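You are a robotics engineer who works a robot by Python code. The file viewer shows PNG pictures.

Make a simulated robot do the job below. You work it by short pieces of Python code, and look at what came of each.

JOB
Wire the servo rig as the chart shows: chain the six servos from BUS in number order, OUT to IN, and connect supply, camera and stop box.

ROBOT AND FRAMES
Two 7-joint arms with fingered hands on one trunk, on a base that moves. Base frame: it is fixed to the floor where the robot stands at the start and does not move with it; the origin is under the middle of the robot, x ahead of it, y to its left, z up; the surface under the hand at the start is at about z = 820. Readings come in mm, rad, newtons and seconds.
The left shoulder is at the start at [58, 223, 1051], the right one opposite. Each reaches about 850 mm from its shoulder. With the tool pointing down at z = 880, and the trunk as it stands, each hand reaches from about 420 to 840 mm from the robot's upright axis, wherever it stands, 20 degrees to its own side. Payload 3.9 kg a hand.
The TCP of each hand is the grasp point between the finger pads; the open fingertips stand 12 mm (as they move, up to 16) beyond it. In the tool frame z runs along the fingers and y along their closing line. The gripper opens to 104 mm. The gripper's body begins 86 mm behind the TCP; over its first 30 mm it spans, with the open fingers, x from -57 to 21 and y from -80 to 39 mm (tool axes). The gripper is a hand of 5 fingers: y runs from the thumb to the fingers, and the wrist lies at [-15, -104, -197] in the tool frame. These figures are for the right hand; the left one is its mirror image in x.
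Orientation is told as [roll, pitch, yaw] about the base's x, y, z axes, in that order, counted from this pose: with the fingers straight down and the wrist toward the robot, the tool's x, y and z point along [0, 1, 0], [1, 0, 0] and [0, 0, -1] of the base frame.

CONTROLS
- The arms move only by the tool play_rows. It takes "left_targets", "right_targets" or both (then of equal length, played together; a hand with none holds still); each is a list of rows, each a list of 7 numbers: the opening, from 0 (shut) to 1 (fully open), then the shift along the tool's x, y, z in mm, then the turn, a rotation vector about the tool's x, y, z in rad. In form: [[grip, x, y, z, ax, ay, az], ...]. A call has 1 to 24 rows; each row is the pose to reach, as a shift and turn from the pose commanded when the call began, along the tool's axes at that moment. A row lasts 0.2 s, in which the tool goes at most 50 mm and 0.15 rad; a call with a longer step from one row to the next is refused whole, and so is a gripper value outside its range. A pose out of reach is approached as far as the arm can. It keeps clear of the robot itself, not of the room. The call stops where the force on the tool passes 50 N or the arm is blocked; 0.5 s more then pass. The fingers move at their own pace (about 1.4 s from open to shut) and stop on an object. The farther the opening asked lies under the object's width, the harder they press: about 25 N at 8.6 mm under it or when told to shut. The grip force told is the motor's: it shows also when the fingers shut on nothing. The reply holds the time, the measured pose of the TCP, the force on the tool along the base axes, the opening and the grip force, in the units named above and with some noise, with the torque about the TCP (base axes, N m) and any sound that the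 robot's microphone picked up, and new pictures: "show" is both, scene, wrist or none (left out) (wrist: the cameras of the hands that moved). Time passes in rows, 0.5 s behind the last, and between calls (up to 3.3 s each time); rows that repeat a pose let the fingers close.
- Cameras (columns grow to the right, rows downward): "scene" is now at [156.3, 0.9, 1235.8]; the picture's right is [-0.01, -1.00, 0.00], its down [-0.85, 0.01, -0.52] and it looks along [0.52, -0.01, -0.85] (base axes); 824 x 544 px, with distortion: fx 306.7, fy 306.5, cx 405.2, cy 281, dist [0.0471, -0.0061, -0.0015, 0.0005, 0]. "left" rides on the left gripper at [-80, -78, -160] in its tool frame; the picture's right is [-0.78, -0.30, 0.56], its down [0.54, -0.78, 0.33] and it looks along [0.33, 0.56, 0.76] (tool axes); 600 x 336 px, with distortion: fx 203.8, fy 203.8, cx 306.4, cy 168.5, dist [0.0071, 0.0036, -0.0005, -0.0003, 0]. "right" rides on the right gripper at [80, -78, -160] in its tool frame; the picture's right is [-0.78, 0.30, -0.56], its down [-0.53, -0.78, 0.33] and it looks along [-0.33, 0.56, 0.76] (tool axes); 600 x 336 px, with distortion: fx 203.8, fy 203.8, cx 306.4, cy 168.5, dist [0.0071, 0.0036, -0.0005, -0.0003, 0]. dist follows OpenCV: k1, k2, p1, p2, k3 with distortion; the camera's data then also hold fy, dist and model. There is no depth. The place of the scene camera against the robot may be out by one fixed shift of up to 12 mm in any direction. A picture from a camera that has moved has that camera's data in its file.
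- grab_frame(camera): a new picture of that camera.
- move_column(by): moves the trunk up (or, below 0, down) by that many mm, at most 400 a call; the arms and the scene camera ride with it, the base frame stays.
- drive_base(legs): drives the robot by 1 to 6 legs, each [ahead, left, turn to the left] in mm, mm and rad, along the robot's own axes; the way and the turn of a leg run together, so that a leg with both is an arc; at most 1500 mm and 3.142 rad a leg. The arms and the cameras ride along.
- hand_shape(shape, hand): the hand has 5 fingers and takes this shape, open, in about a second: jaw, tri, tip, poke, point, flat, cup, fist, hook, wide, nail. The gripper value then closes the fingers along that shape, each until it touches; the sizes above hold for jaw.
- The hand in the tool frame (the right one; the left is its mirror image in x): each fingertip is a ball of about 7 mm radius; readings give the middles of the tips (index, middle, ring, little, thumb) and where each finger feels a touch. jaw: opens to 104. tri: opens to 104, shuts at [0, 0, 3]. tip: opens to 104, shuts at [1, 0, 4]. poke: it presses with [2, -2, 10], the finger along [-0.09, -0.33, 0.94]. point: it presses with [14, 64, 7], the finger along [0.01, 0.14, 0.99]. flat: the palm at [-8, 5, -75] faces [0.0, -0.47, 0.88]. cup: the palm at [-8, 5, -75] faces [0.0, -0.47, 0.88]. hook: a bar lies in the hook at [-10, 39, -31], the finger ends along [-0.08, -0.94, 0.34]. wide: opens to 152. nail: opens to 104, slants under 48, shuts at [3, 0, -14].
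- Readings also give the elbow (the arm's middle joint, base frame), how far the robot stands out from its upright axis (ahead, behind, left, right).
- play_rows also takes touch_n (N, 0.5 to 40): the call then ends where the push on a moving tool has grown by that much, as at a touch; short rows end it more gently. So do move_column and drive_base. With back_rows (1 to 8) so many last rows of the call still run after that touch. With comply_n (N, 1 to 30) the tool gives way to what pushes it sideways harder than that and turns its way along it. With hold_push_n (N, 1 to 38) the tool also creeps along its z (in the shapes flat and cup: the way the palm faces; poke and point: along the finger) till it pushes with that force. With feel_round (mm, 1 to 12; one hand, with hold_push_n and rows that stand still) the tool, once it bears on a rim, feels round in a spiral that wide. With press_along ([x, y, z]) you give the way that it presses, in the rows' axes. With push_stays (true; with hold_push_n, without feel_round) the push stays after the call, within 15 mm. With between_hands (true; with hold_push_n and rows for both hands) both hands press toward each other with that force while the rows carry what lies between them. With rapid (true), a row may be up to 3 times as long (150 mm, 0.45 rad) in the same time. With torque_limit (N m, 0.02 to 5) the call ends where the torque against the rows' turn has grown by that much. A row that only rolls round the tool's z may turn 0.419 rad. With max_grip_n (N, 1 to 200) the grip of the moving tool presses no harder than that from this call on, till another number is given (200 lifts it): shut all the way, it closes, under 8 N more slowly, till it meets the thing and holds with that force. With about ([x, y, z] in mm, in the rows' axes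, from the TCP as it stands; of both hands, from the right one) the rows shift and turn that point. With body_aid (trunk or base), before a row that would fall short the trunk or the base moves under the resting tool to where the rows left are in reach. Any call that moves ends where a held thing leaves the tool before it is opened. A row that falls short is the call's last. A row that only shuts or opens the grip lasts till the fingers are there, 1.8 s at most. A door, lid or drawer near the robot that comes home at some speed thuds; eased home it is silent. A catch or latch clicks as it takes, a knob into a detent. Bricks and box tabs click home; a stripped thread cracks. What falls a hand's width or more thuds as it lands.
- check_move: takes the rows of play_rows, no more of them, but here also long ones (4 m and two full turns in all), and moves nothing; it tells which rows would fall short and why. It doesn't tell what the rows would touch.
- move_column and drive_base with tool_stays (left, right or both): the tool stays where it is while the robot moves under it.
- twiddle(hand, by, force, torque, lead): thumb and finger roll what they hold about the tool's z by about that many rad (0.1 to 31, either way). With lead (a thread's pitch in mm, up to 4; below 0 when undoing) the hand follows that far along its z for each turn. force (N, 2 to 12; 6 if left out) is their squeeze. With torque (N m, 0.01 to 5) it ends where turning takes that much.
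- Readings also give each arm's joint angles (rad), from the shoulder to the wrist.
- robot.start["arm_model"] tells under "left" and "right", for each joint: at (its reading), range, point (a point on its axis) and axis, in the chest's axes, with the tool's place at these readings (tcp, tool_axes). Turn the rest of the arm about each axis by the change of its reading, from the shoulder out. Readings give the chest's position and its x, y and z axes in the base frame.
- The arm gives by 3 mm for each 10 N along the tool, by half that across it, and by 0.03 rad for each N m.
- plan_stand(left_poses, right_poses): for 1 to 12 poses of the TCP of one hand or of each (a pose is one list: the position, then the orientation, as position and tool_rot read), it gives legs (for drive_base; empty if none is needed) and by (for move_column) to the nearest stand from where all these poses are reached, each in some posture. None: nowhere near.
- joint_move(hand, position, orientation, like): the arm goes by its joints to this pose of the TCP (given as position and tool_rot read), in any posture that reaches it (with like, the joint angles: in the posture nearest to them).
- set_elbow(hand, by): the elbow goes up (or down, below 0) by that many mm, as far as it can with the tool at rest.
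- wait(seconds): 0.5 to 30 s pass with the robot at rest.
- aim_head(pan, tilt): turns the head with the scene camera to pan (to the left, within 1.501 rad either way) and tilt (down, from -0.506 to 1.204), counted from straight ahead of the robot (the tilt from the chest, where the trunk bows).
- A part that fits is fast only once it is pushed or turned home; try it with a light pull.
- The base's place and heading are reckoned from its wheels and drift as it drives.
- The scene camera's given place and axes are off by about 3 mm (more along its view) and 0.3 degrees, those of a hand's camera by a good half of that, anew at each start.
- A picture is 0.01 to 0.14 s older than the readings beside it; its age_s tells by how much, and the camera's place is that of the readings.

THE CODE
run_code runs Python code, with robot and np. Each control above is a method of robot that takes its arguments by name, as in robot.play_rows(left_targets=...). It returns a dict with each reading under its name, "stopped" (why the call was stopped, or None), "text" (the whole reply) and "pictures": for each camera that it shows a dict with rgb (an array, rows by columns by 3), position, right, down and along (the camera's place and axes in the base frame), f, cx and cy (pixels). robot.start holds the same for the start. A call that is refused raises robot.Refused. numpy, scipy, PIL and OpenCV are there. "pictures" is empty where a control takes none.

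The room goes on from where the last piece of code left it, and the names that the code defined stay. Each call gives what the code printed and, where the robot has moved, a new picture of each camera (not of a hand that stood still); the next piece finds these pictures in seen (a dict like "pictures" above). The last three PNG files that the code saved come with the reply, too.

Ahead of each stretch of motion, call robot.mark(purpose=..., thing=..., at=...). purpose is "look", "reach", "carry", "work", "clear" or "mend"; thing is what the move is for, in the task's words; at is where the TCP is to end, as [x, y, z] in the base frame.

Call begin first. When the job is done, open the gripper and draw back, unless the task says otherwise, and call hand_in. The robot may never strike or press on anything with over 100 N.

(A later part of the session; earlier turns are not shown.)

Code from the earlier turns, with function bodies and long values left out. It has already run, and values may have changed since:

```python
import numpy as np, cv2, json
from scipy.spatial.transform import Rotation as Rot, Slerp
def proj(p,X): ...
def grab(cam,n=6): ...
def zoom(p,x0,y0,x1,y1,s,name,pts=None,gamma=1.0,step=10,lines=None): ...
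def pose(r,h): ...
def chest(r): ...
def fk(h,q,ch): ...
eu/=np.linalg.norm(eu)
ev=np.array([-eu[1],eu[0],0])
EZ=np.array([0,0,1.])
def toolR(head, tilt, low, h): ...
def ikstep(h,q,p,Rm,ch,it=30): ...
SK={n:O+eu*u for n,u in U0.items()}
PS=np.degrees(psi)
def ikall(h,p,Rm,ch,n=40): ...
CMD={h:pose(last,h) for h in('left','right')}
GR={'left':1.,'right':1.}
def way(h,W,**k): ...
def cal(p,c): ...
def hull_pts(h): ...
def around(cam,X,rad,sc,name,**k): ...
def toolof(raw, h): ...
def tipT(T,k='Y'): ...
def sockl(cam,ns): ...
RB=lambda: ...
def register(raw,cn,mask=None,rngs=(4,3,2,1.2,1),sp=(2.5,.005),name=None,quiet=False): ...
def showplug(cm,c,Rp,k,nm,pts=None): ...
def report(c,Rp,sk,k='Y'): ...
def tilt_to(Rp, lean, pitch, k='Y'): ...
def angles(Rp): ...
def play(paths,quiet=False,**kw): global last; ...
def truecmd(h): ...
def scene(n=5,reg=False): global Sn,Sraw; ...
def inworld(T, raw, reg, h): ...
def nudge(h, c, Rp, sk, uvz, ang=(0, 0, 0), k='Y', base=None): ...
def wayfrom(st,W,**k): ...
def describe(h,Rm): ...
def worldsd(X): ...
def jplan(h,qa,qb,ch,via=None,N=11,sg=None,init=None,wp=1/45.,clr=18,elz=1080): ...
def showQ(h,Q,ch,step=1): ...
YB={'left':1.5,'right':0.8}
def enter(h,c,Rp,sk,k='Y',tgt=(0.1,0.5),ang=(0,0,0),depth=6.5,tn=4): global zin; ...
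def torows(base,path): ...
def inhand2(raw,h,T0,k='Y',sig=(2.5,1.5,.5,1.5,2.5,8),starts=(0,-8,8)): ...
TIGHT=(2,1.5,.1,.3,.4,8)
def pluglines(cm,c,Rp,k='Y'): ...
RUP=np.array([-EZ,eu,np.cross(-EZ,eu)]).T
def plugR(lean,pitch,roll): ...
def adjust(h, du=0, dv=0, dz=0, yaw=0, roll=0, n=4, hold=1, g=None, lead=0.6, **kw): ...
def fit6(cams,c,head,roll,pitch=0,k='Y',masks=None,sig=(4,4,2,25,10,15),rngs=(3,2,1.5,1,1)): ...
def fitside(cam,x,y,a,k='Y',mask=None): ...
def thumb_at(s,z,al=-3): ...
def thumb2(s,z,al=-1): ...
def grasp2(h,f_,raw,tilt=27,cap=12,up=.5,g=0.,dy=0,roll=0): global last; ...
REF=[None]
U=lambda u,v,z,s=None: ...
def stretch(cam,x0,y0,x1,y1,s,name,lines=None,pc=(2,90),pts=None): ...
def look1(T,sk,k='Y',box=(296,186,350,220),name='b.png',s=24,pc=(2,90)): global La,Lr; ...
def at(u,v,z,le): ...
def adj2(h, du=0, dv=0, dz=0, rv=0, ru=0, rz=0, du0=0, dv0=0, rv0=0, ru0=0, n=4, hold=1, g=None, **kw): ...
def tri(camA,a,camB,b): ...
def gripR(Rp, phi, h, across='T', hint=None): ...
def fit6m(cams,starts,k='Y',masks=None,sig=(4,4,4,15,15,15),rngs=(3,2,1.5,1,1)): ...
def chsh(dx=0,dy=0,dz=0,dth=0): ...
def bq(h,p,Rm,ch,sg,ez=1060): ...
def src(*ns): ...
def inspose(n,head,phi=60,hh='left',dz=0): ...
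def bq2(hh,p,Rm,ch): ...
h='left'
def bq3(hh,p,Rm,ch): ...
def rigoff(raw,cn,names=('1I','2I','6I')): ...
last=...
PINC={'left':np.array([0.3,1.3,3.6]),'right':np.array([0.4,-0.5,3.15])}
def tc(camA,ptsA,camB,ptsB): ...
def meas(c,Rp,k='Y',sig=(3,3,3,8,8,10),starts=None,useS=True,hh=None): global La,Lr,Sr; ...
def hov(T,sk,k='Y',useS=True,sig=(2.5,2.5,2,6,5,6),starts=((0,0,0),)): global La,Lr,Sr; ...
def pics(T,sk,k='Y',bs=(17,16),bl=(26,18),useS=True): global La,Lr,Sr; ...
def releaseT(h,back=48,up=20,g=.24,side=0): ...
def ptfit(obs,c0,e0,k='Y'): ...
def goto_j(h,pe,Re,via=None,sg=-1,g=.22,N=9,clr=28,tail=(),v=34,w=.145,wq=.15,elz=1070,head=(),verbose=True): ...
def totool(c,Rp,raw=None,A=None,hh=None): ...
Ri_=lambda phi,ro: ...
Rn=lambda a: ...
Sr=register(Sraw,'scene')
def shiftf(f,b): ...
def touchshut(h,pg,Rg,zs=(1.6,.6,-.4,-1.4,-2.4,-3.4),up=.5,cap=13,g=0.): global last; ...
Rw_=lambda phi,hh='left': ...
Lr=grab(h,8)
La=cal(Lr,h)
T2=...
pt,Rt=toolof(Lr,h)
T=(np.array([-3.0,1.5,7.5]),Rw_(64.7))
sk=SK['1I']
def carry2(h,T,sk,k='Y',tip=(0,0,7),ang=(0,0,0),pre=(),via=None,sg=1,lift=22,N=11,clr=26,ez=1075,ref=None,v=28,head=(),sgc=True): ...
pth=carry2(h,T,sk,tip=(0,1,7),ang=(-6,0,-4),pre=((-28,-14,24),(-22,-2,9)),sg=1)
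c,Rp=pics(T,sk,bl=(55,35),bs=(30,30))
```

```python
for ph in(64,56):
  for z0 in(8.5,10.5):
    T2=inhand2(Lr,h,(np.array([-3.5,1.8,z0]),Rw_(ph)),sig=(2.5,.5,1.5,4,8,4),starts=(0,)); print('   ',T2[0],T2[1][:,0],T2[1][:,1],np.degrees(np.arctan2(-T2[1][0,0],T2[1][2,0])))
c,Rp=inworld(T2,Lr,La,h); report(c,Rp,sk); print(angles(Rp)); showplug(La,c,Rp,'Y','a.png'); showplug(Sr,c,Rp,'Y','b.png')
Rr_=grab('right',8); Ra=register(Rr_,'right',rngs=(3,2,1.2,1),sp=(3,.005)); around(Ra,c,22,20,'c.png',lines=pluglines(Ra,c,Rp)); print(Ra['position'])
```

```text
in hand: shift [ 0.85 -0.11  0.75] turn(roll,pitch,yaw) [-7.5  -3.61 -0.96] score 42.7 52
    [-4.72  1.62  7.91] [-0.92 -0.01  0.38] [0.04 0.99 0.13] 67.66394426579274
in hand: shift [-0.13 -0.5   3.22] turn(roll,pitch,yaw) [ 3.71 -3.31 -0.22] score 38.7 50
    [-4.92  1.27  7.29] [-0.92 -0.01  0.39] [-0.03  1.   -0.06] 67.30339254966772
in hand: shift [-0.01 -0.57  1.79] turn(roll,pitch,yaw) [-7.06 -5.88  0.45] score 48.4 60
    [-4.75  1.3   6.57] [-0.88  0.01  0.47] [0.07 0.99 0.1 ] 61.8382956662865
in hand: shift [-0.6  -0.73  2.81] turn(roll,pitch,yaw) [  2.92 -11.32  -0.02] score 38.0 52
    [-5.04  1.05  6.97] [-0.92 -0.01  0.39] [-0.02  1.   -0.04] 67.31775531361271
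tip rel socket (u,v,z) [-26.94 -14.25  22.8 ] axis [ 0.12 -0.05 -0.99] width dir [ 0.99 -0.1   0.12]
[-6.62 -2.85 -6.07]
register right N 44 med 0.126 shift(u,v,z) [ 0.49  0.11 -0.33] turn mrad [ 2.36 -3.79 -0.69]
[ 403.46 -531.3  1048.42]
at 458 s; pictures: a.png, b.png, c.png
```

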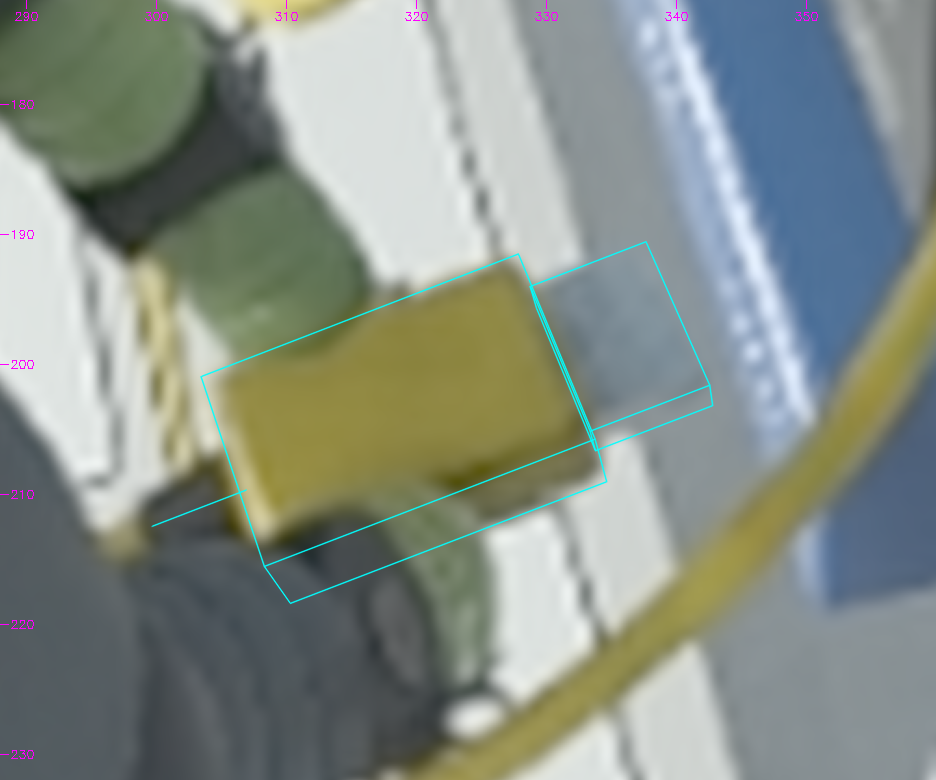

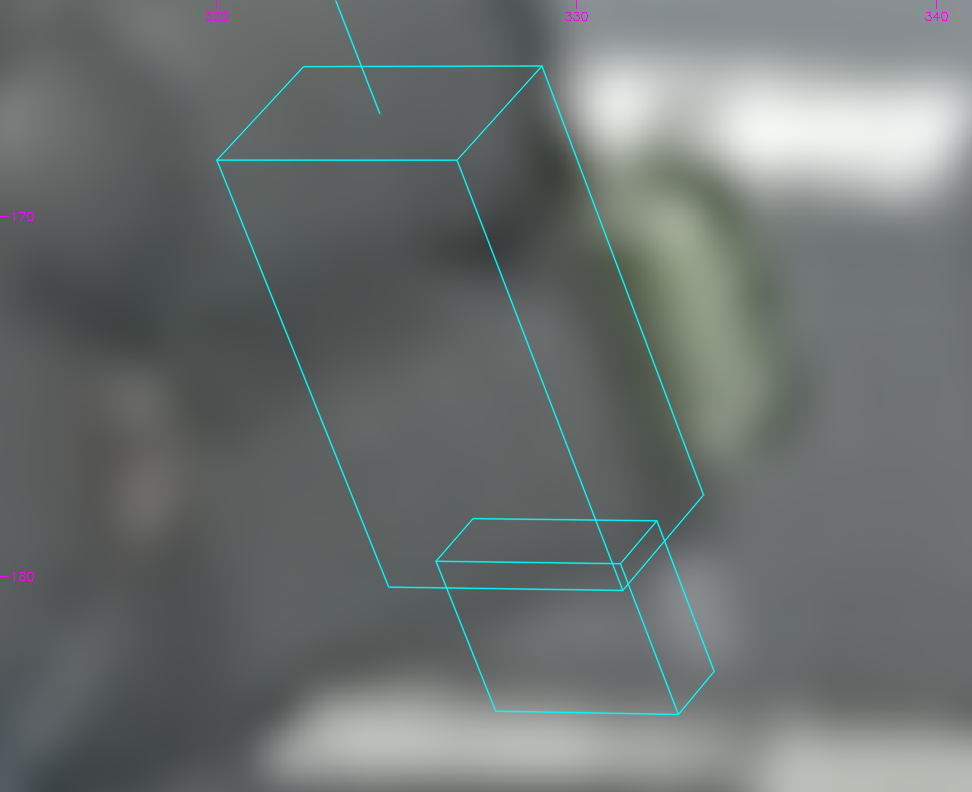

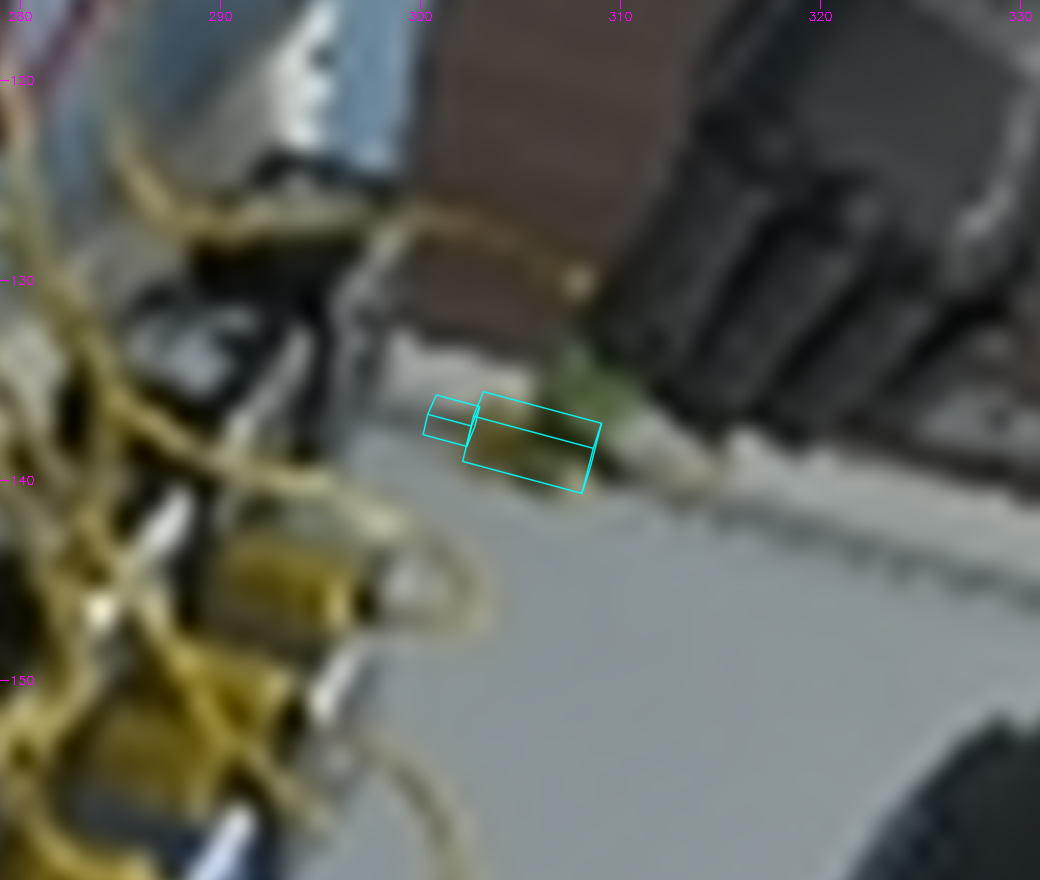

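```python
Rr0=Rot.from_rotvec(Rw_(64.5)[:,0]*np.radians(-3)).as_matrix()@Rw_(64.5)
T=(np.array([-4.1,2.0,9.0]),Rr0); c,Rp=inworld(T,Lr,La,h); report(c,Rp,sk); a_=angles(Rp); print(a_)
CMD[h]=(truecmd(h),CMD[h][1]); an=(-6-a_[0],0-a_[1],-3.5-a_[2])
W=[nudge(h,c,Rp,sk,x,an) for x in((-21,-2,10),(-8,0.5,7),(0,0.5,6))]
play({h:way(h,W,v=10,w=.1,rnd=5)},touch_n=4)
c,Rp=pics(T,sk); Rr_=grab('right',10); Ra=register(Rr_,'right',rngs=(3,2,1.2,1),sp=(3,.005)); around(Ra,c,16,26,'c.png',lines=pluglines(Ra,c,Rp))
```

```text
tip rel socket (u,v,z) [-25.69 -11.    22.9 ] axis [ 0.12 -0.   -0.99] width dir [ 0.99 -0.    0.12]
[-7.09 -0.04 -0.12]
t 459.7 stopped None
  left [601.8 259.1 902.5] dcmd [0.3  0.77 0.59] drot [-0.55 -0.03  0.47] F [0.6, -0.5, 0.3] T [-0.03, -0.01, -0.02] w 12.4 gf 12.5 q [ 1.84  1.48 -1.88  1.68 -0.27  0.39  0.52] 
    tips [-0.7, 13.4, 4.2] [-1.3, -11.7, 3.7]
   left_touch [[-0.6, 9.2, 4.6], None, None, None, [-0.9, -6.5, 3.6]]
   left joints allow a turn about the tool's z of [3.316, -0.175]
tip rel socket (u,v,z) [-0.06  0.67  6.31] axis [ 0.1  -0.01 -0.99] width dir [ 0.99 -0.06  0.11]
angles [-6.05 -0.49 -3.38]
register right N 47 med 0.105 shift(u,v,z) [ 0.37  0.27 -0.38] turn mrad [ 0.84 -2.51 -1.43]
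at 460 s; pictures: scene, left, a.png, b.png, c.png
```

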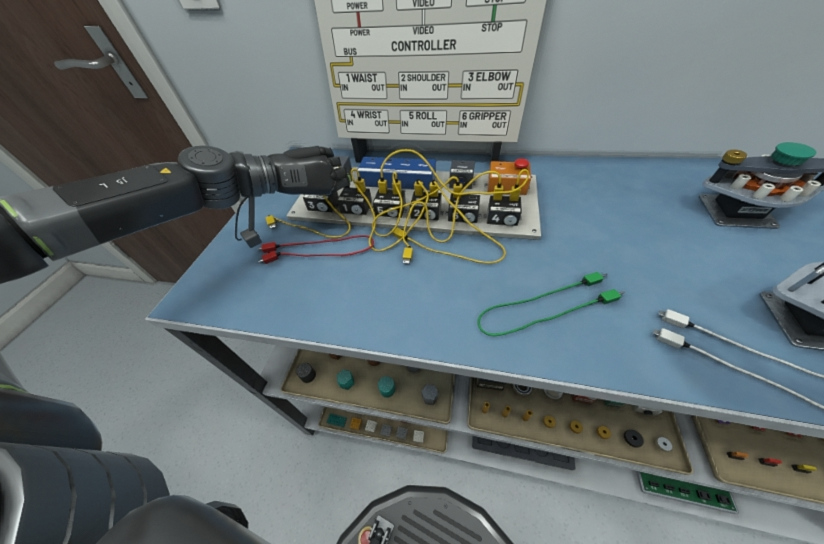

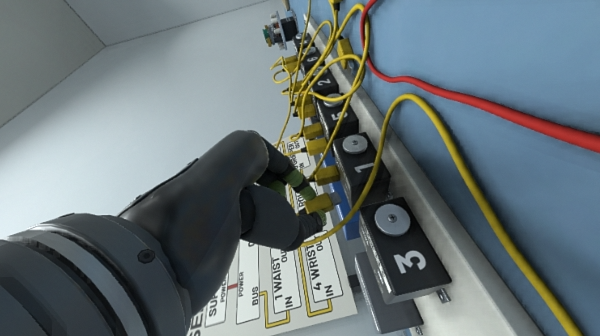

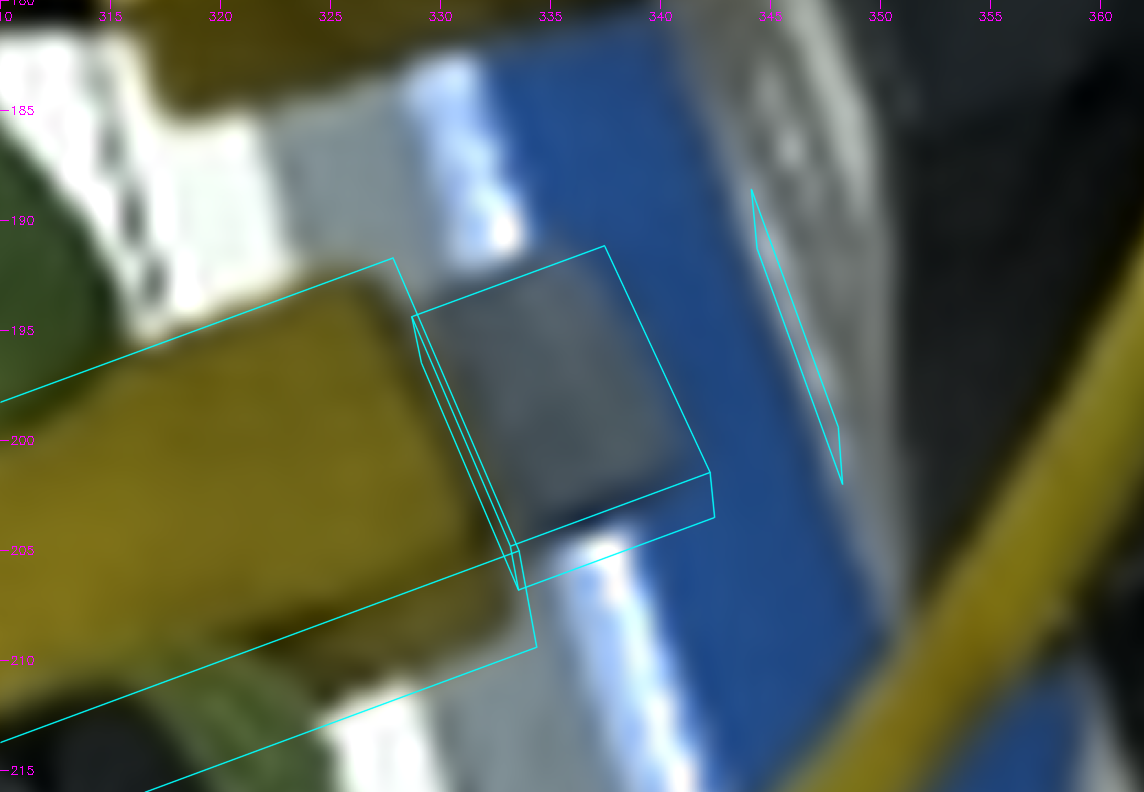

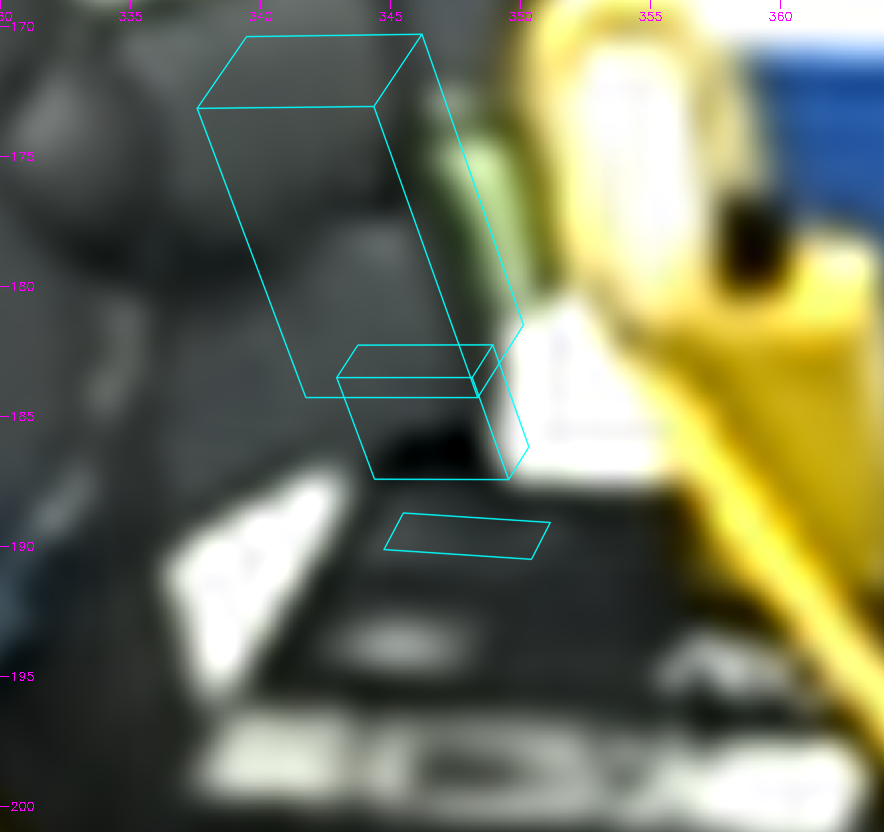

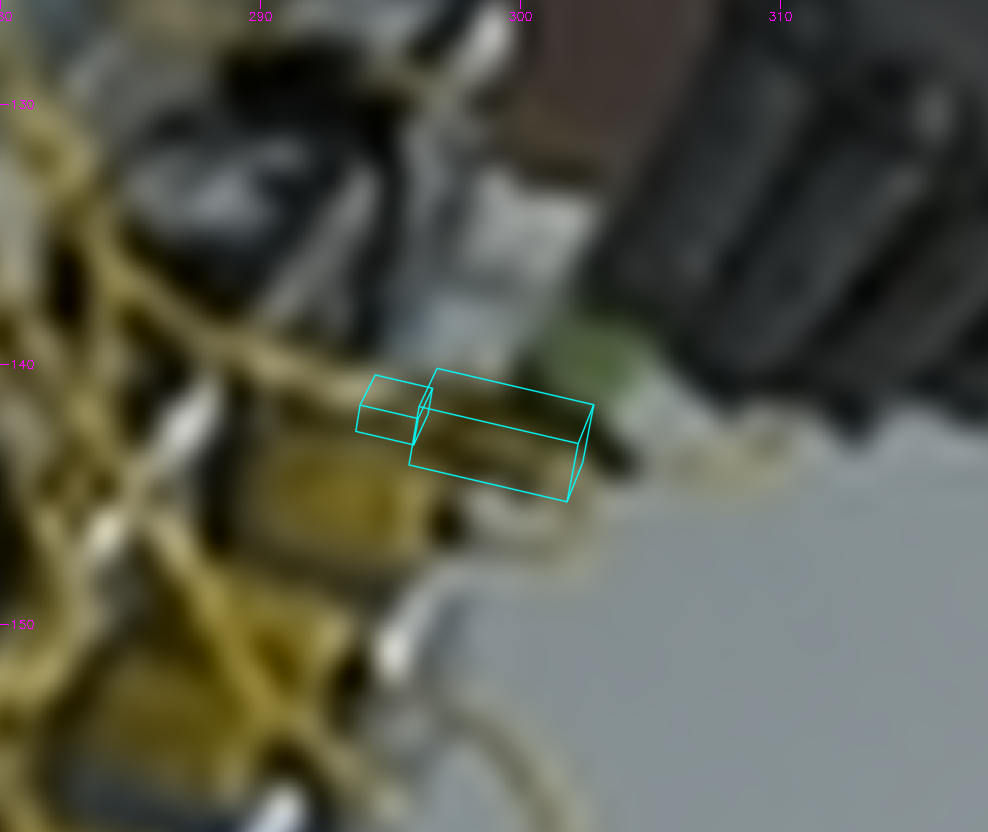

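```python
c2=c+np.array([.35,-1.2,1.0])@RB(); T=totool(c2,Rp); print(T[0])
robot.mark(purpose='work',thing='yellow plug into servo 1 IN',at=list(map(float,CMD[h][0]-EZ*17)))
CMD[h]=(truecmd(h),CMD[h][1])
enter(h,c2,Rp,sk,tgt=(0.2,0.0),ang=(0,0.4,0),depth=6.5,tn=4)
c,Rp=pics(T,sk,bl=(30,24))
```

```text
[-3.74  2.58  7.55]
t 461.7 stopped stopped in row 7 (left hand): the force on the tool changed by as much as was asked; the commanded pose now lies on the row's line, as far along as the tool got
  left [603.7 257.5 892. ] dcmd [0. 0. 0.] drot [0. 0. 0.] F [0.0, -0.7, 2.1] T [0.0, 0.0, 0.03] w 12.5 gf 12.8 q [ 1.79  1.47 -1.86  1.67 -0.18  0.38  0.42] 
    tips [-0.7, 13.4, 4.2] [0.6, -12.0, 2.6]
   left_touch [[-1.2, 8.8, 3.8], None, None, None, [0.0, -7.5, 3.0]]
   left joints allow a turn about the tool's z of [3.316, -0.175]
   stopped in row 7 (left hand) the force on the tool changed by as much as was asked; the commanded pose now lies on the row's line, as far along as the tool got
moved [  2.01   1.46 -10.5 ] -> tip z about -3.2
tip rel socket (u,v,z) [ 0.94  1.01 -2.66] axis [ 0.11 -0.   -0.99] width dir [ 0.99 -0.07  0.11]
angles [-6.07 -0.02 -3.75]
at 462 s; pictures: scene, left, a.png, b.png
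```

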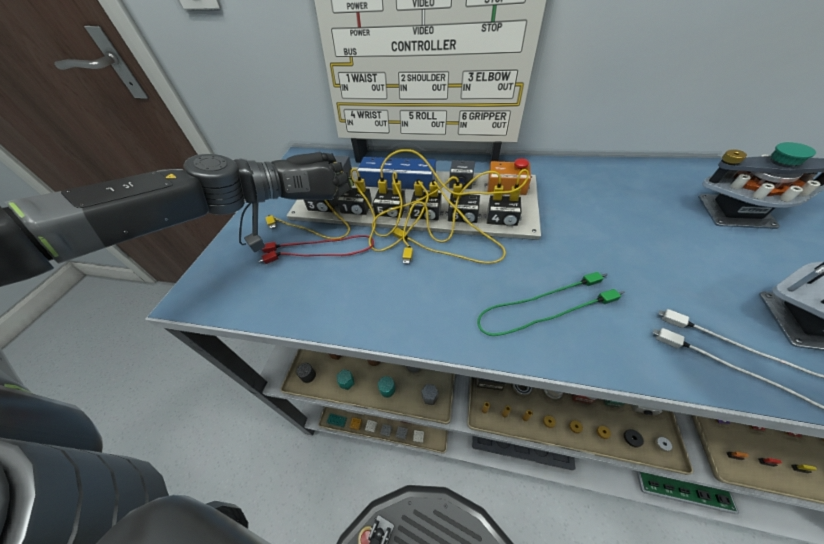

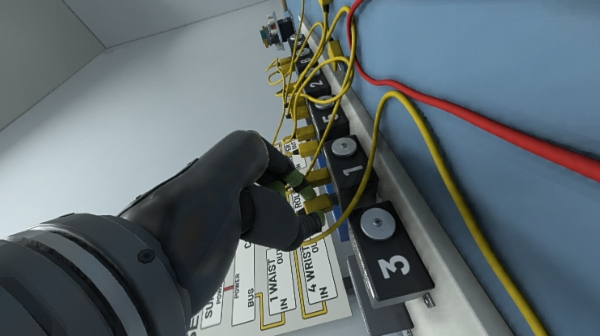

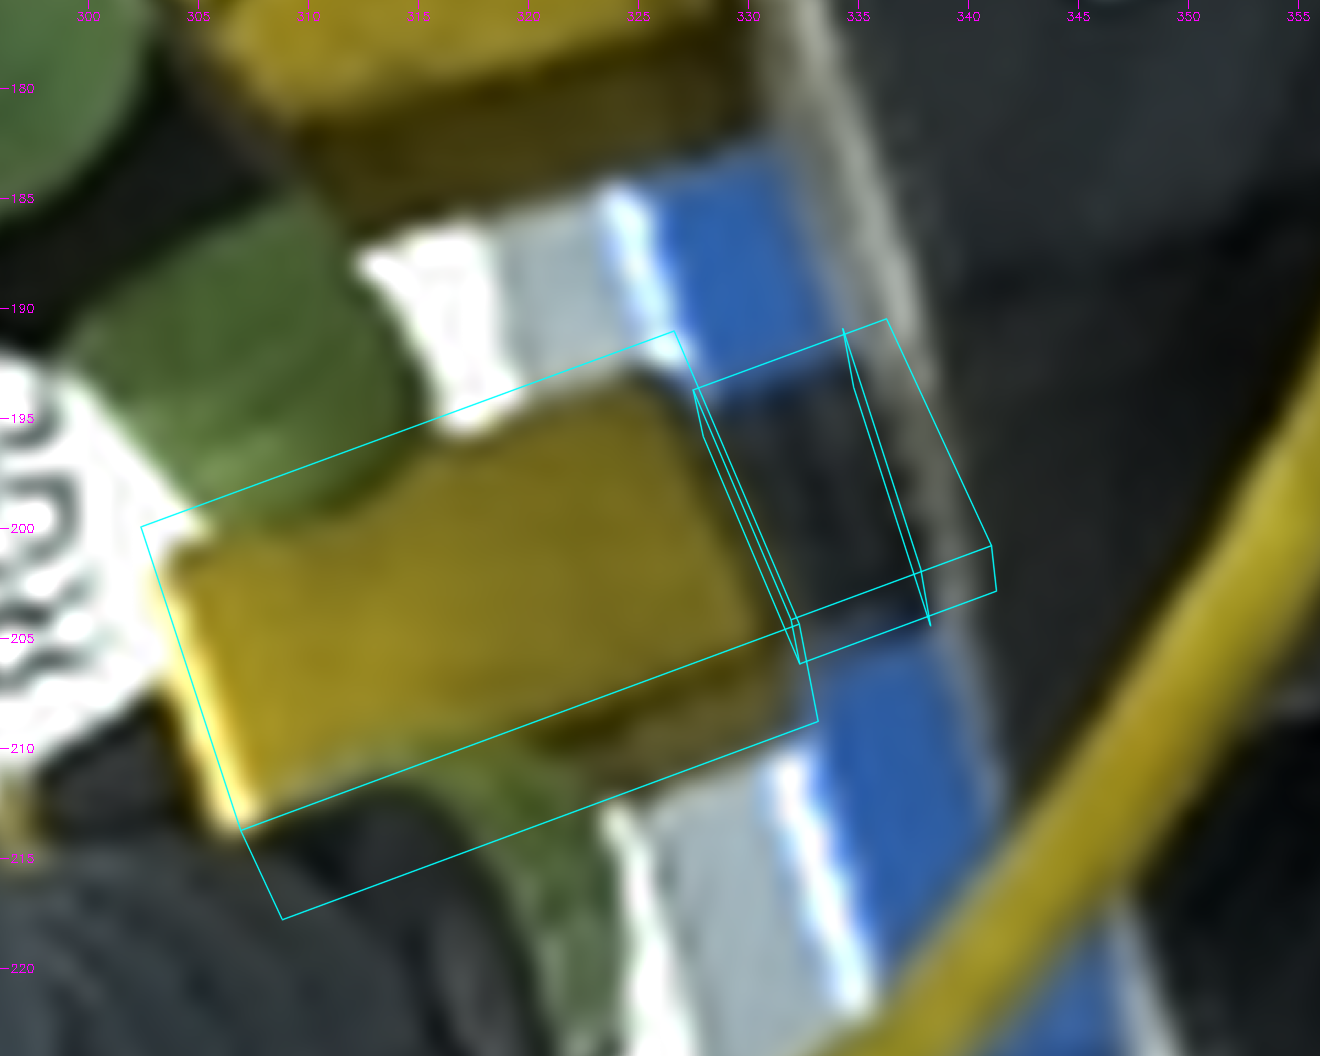

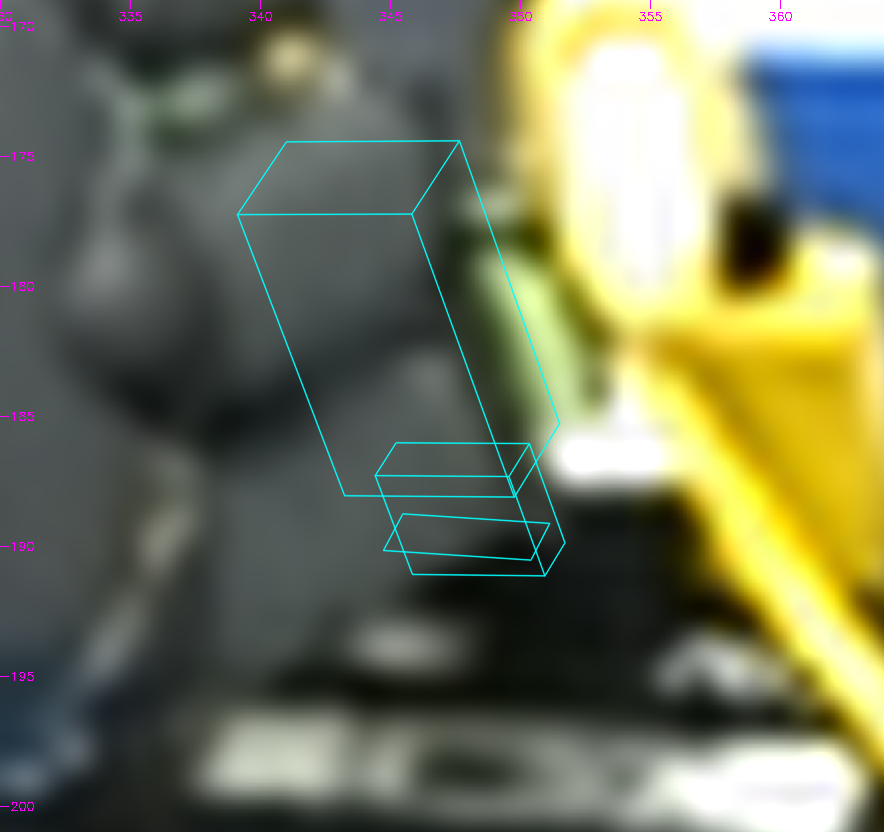

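```python
r=adjust(h,du=-0.8,dv=0.4,dz=10,roll=2.5,n=5,hold=2); print('F uvz',RB()@np.array(r['left_force']))
c,Rp=pics(T,sk,bl=(30,24),useS=False)
```

```text
t 463.2 stopped None
  left [601.  259.  887.9] dcmd [-1.02 -0.39  6.4 ] drot [ 0.03 -0.57 -0.17] F [-2.2, -0.3, 11.4] T [-0.03, -0.02, 0.04] w 13.1 gf 12.7 q [ 1.72  1.47 -1.82  1.65 -0.01  0.4   0.27] 
    tips [-0.3, 14.3, 4.8] [2.5, -10.8, 1.8]
   left_mean force [-2.0, -1.86, 10.58]
   left_touch [[0.2, 11.0, 3.7], None, None, None, [1.8, -5.4, 2.1]]
   right_mean force [-0.39, -0.07, 0.41]
   left joints allow a turn about the tool's z of [3.316, -2.443]
F uvz [-0.24 -2.21 11.4 ]
tip rel socket (u,v,z) [ 2.7  -1.72 -5.48] axis [ 0.15  0.02 -0.99] width dir [ 0.99 -0.07  0.15]
angles [-8.62  1.01 -4.1 ]
at 463 s; pictures: scene, left, a.png
```

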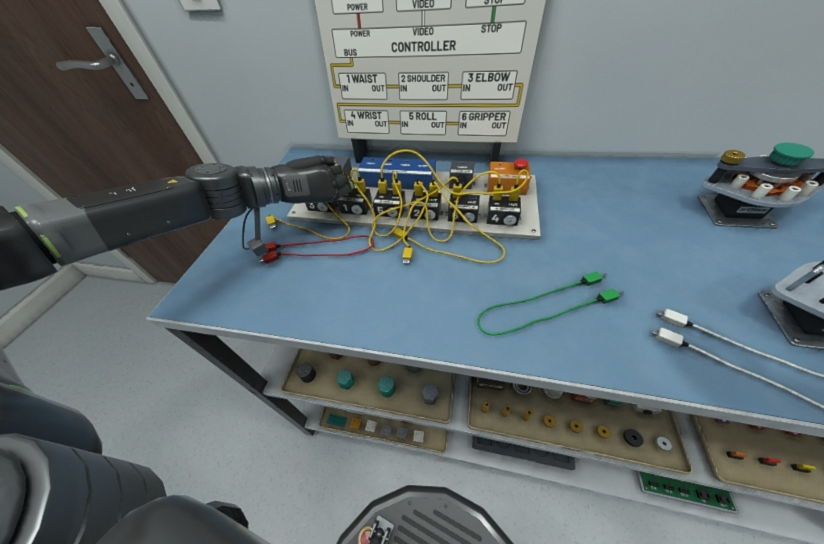

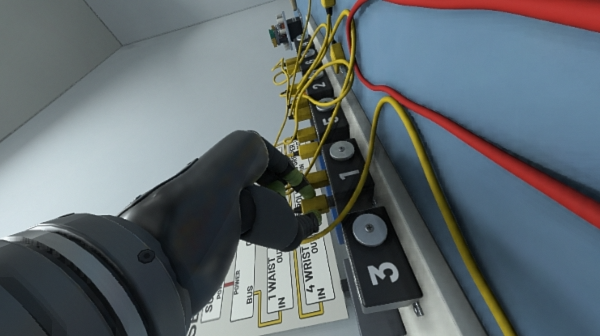

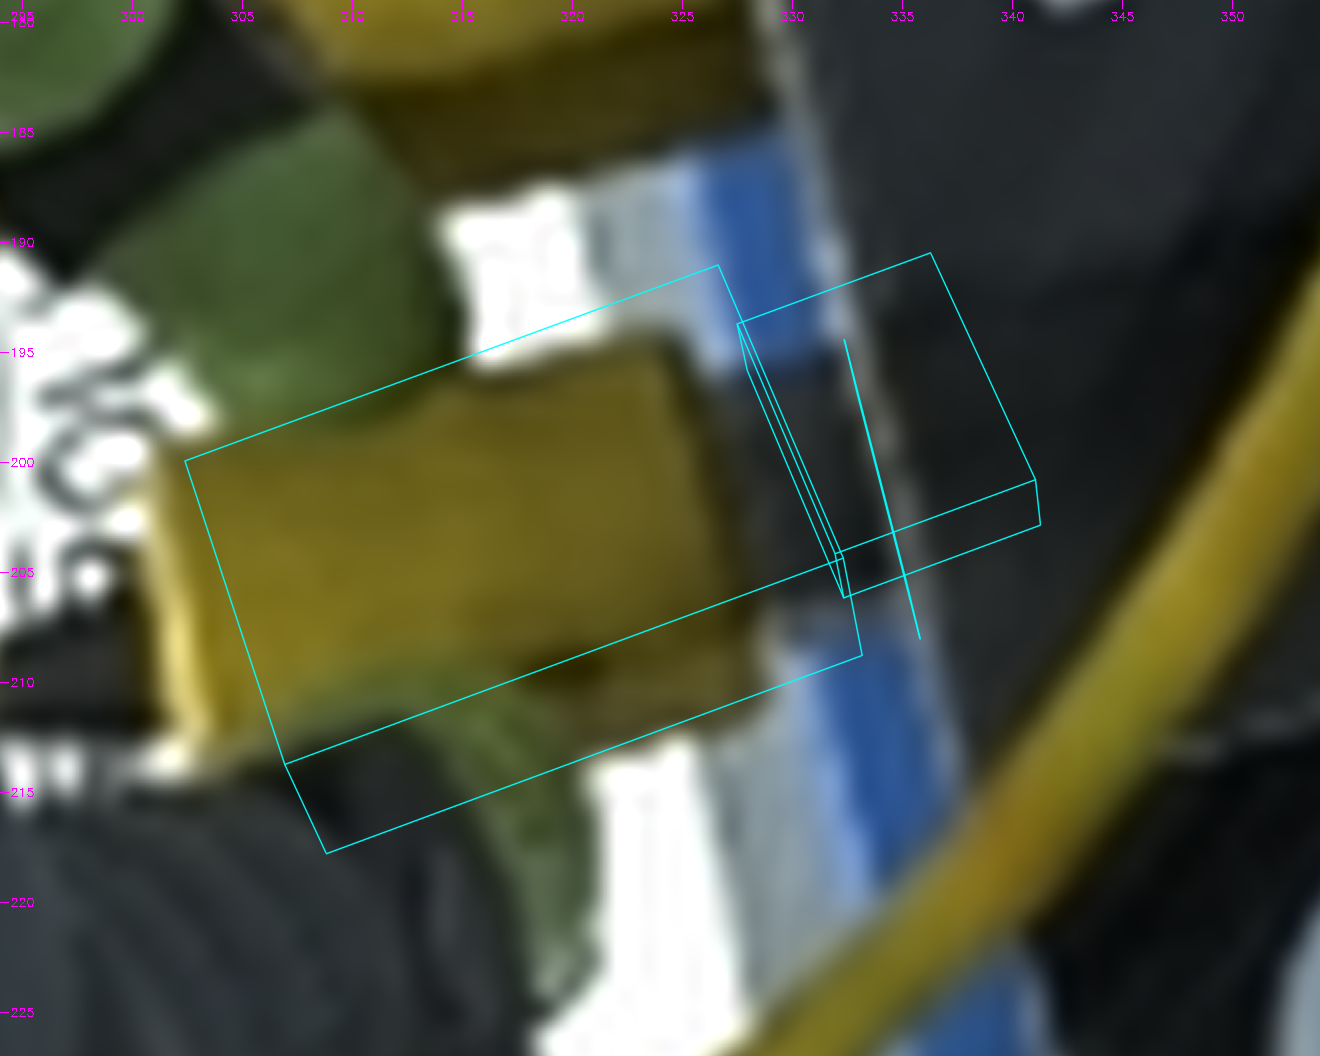

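```python
def Fm(r,hh=None):
    hh=hh or h; F=np.array(r.get(hh+'_mean force',r[hh+'_force'])); print('F uvz',(RB()@F).round(1),'heard',r.get('heard')); return RB()@F
r=adjust(h,du=0.9,dv=-1.6,dz=1.0,roll=-0.5,n=3,hold=3); Fm(r)
c,Rp=pics(T,sk,bl=(30,24),useS=False)
```

```text
t 464.5 stopped None
  left [599.1 256.7 886.6] dcmd [-1.91 -1.21  5.98] drot [ 0.1  -0.5  -0.19] F [-2.7, 0.0, 11.3] T [-0.06, -0.05, 0.02] w 13.1 gf 13.3 q [ 1.72  1.47 -1.82  1.66 -0.03  0.39  0.28] 
    tips [-0.3, 14.3, 4.8] [2.5, -10.8, 1.8]
   left_mean force [-1.36, 0.21, 11.04]
   left_touch [[1.1, 9.8, 3.9], None, None, None, [2.8, -4.9, 1.5]]
   right_mean force [0.1, 0.24, 0.04]
   left joints allow a turn about the tool's z of [3.316, -2.443]
F uvz [-0.5 -1.3 11. ] heard None
tip rel socket (u,v,z) [ 1.94 -2.81 -6.55] axis [ 0.14  0.02 -0.99] width dir [ 0.99 -0.07  0.14]
angles [-8.12  1.08 -3.96]
at 465 s; pictures: scene, a.png
```

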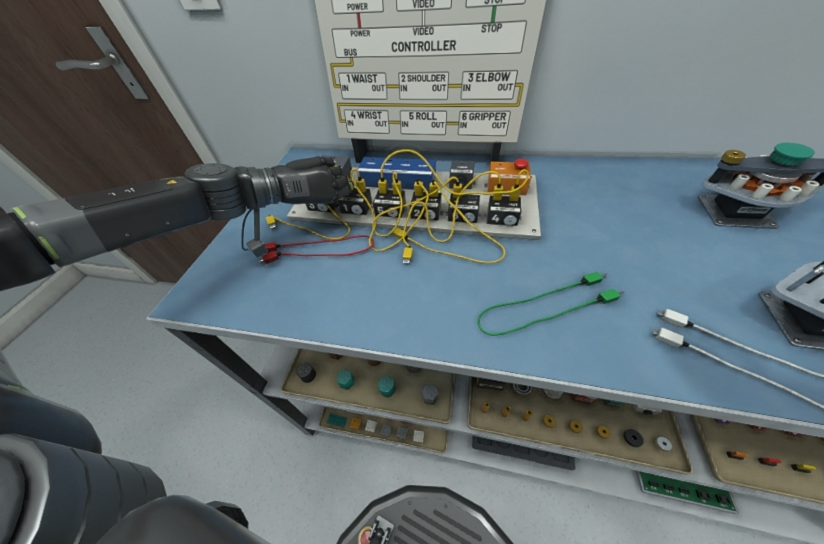

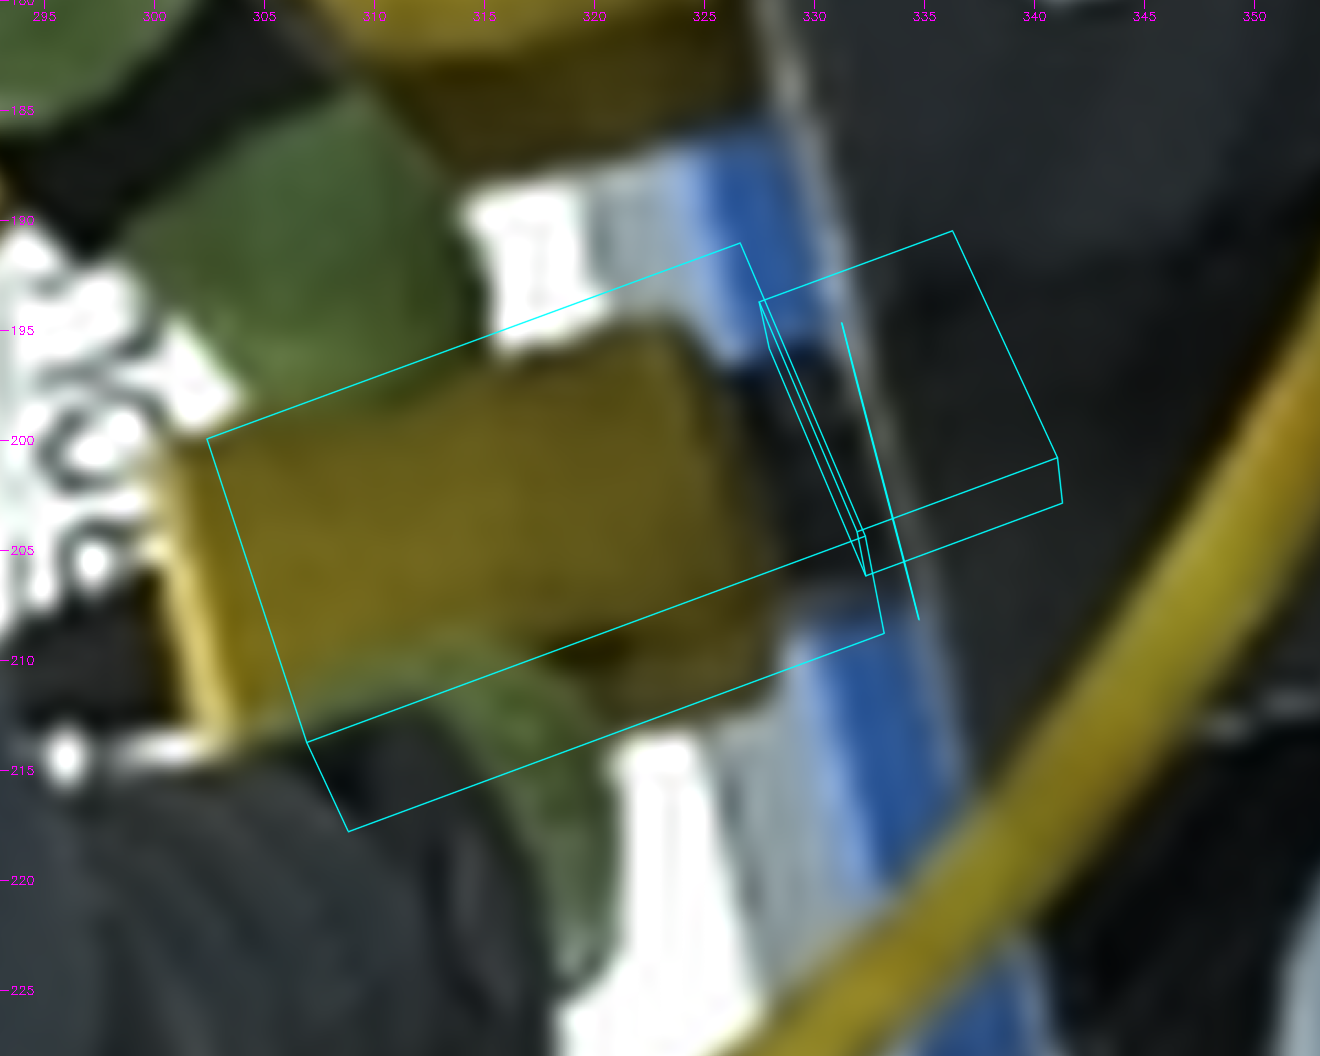

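```python
r=adjust(h,du=-0.2,dv=-1.4,dz=3.5,roll=1,yaw=1.5,n=4,hold=3); Fm(r)
c,Rp=pics(T,sk,bl=(30,24),useS=False); print(describe(h,CMD[h][1]))
```

```text
t 466.0 stopped None
  left [598.1 257.6 886. ] dcmd [-1.38  0.17  8.97] drot [ 0.18 -0.39 -0.13] F [-1.0, 0.6, 12.5] T [-0.05, -0.1, 0.03] w 13.0 gf 12.7 q [ 1.7   1.48 -1.81  1.68  0.03  0.36  0.23] 
    tips [-0.3, 14.3, 4.8] [4.3, -9.8, 1.8]
   left_mean force [-1.5, 0.87, 12.84]
   left_touch [[0.2, 10.4, 4.6], None, None, None, [3.9, -4.9, 1.9]]
   right_mean force [0.0, -0.04, 0.03]
   left joints allow a turn about the tool's z of [3.316, 0.0]
F uvz [-1.2 -1.2 12.8] heard None
tip rel socket (u,v,z) [-0.71 -8.99 -8.25] axis [ 0.15  0.01 -0.99] width dir [ 0.99 -0.03  0.15]
angles [-8.76  0.48 -1.73]
nose head  -60 elev  -80 | z head    4 tilt   65 | y head  -81 elev   8
at 466 s; pictures: scene, a.png
```

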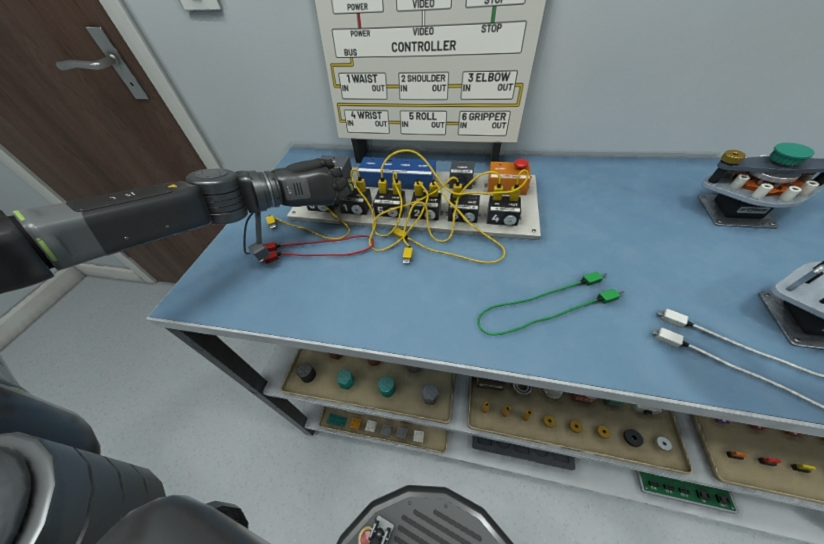

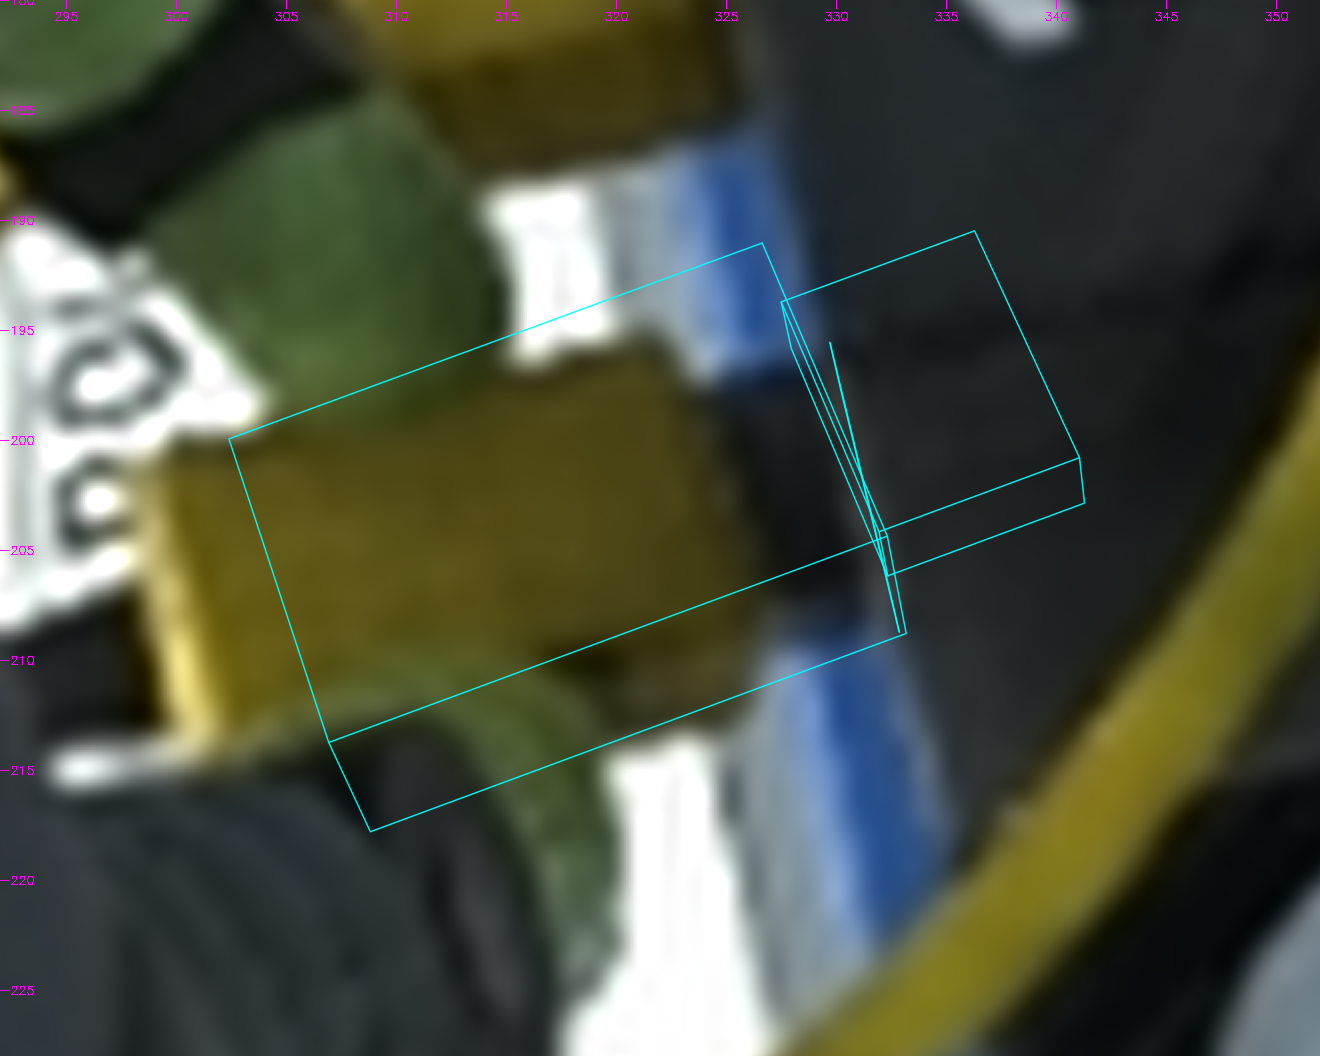

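```python
scene(12); Sr=register(Sraw,'scene',quiet=True); pm,Rm=pose(last,h)
tips=[pm+Rm@np.array(last['left_fingertips'][i]) for i in(0,4)]; print([(RB()@(t-sk)).round(1) for t in tips],[(RB()@(pm+Rm@np.array(t)-sk)).round(1) for t in last['left_touch'] if t])
cN=SK['1O']+EZ*12.3
zoom(Sr,330,160,375,200,24,'a.png',lines=pluglines(Sr,cN,RUP)+pluglines(Sr,sk+EZ*18,RUP),pts=proj(Sr,tips),gamma=.6,step=5)
zoom(Lr,270,150,350,230,13,'b.png',gamma=.6)
Rr_=grab('right',12); Ra=register(Rr_,'right',rngs=(3,2,1.2,1),sp=(3,.005),quiet=True); around(Ra,sk+EZ*18,14,30,'c.png',lines=pluglines(Ra,sk+EZ*18,RUP),pts=proj(Ra,tips),gamma=.6)
```

```text
[array([ 8.4, -8.3, 18.9]), array([-16.2,  -6.9,  20.5])] [array([ 4.5, -7.9, 18.8]), array([-11.4,  -7.4,  20.9])]
at 466 s; pictures: a.png, b.png, c.png
```

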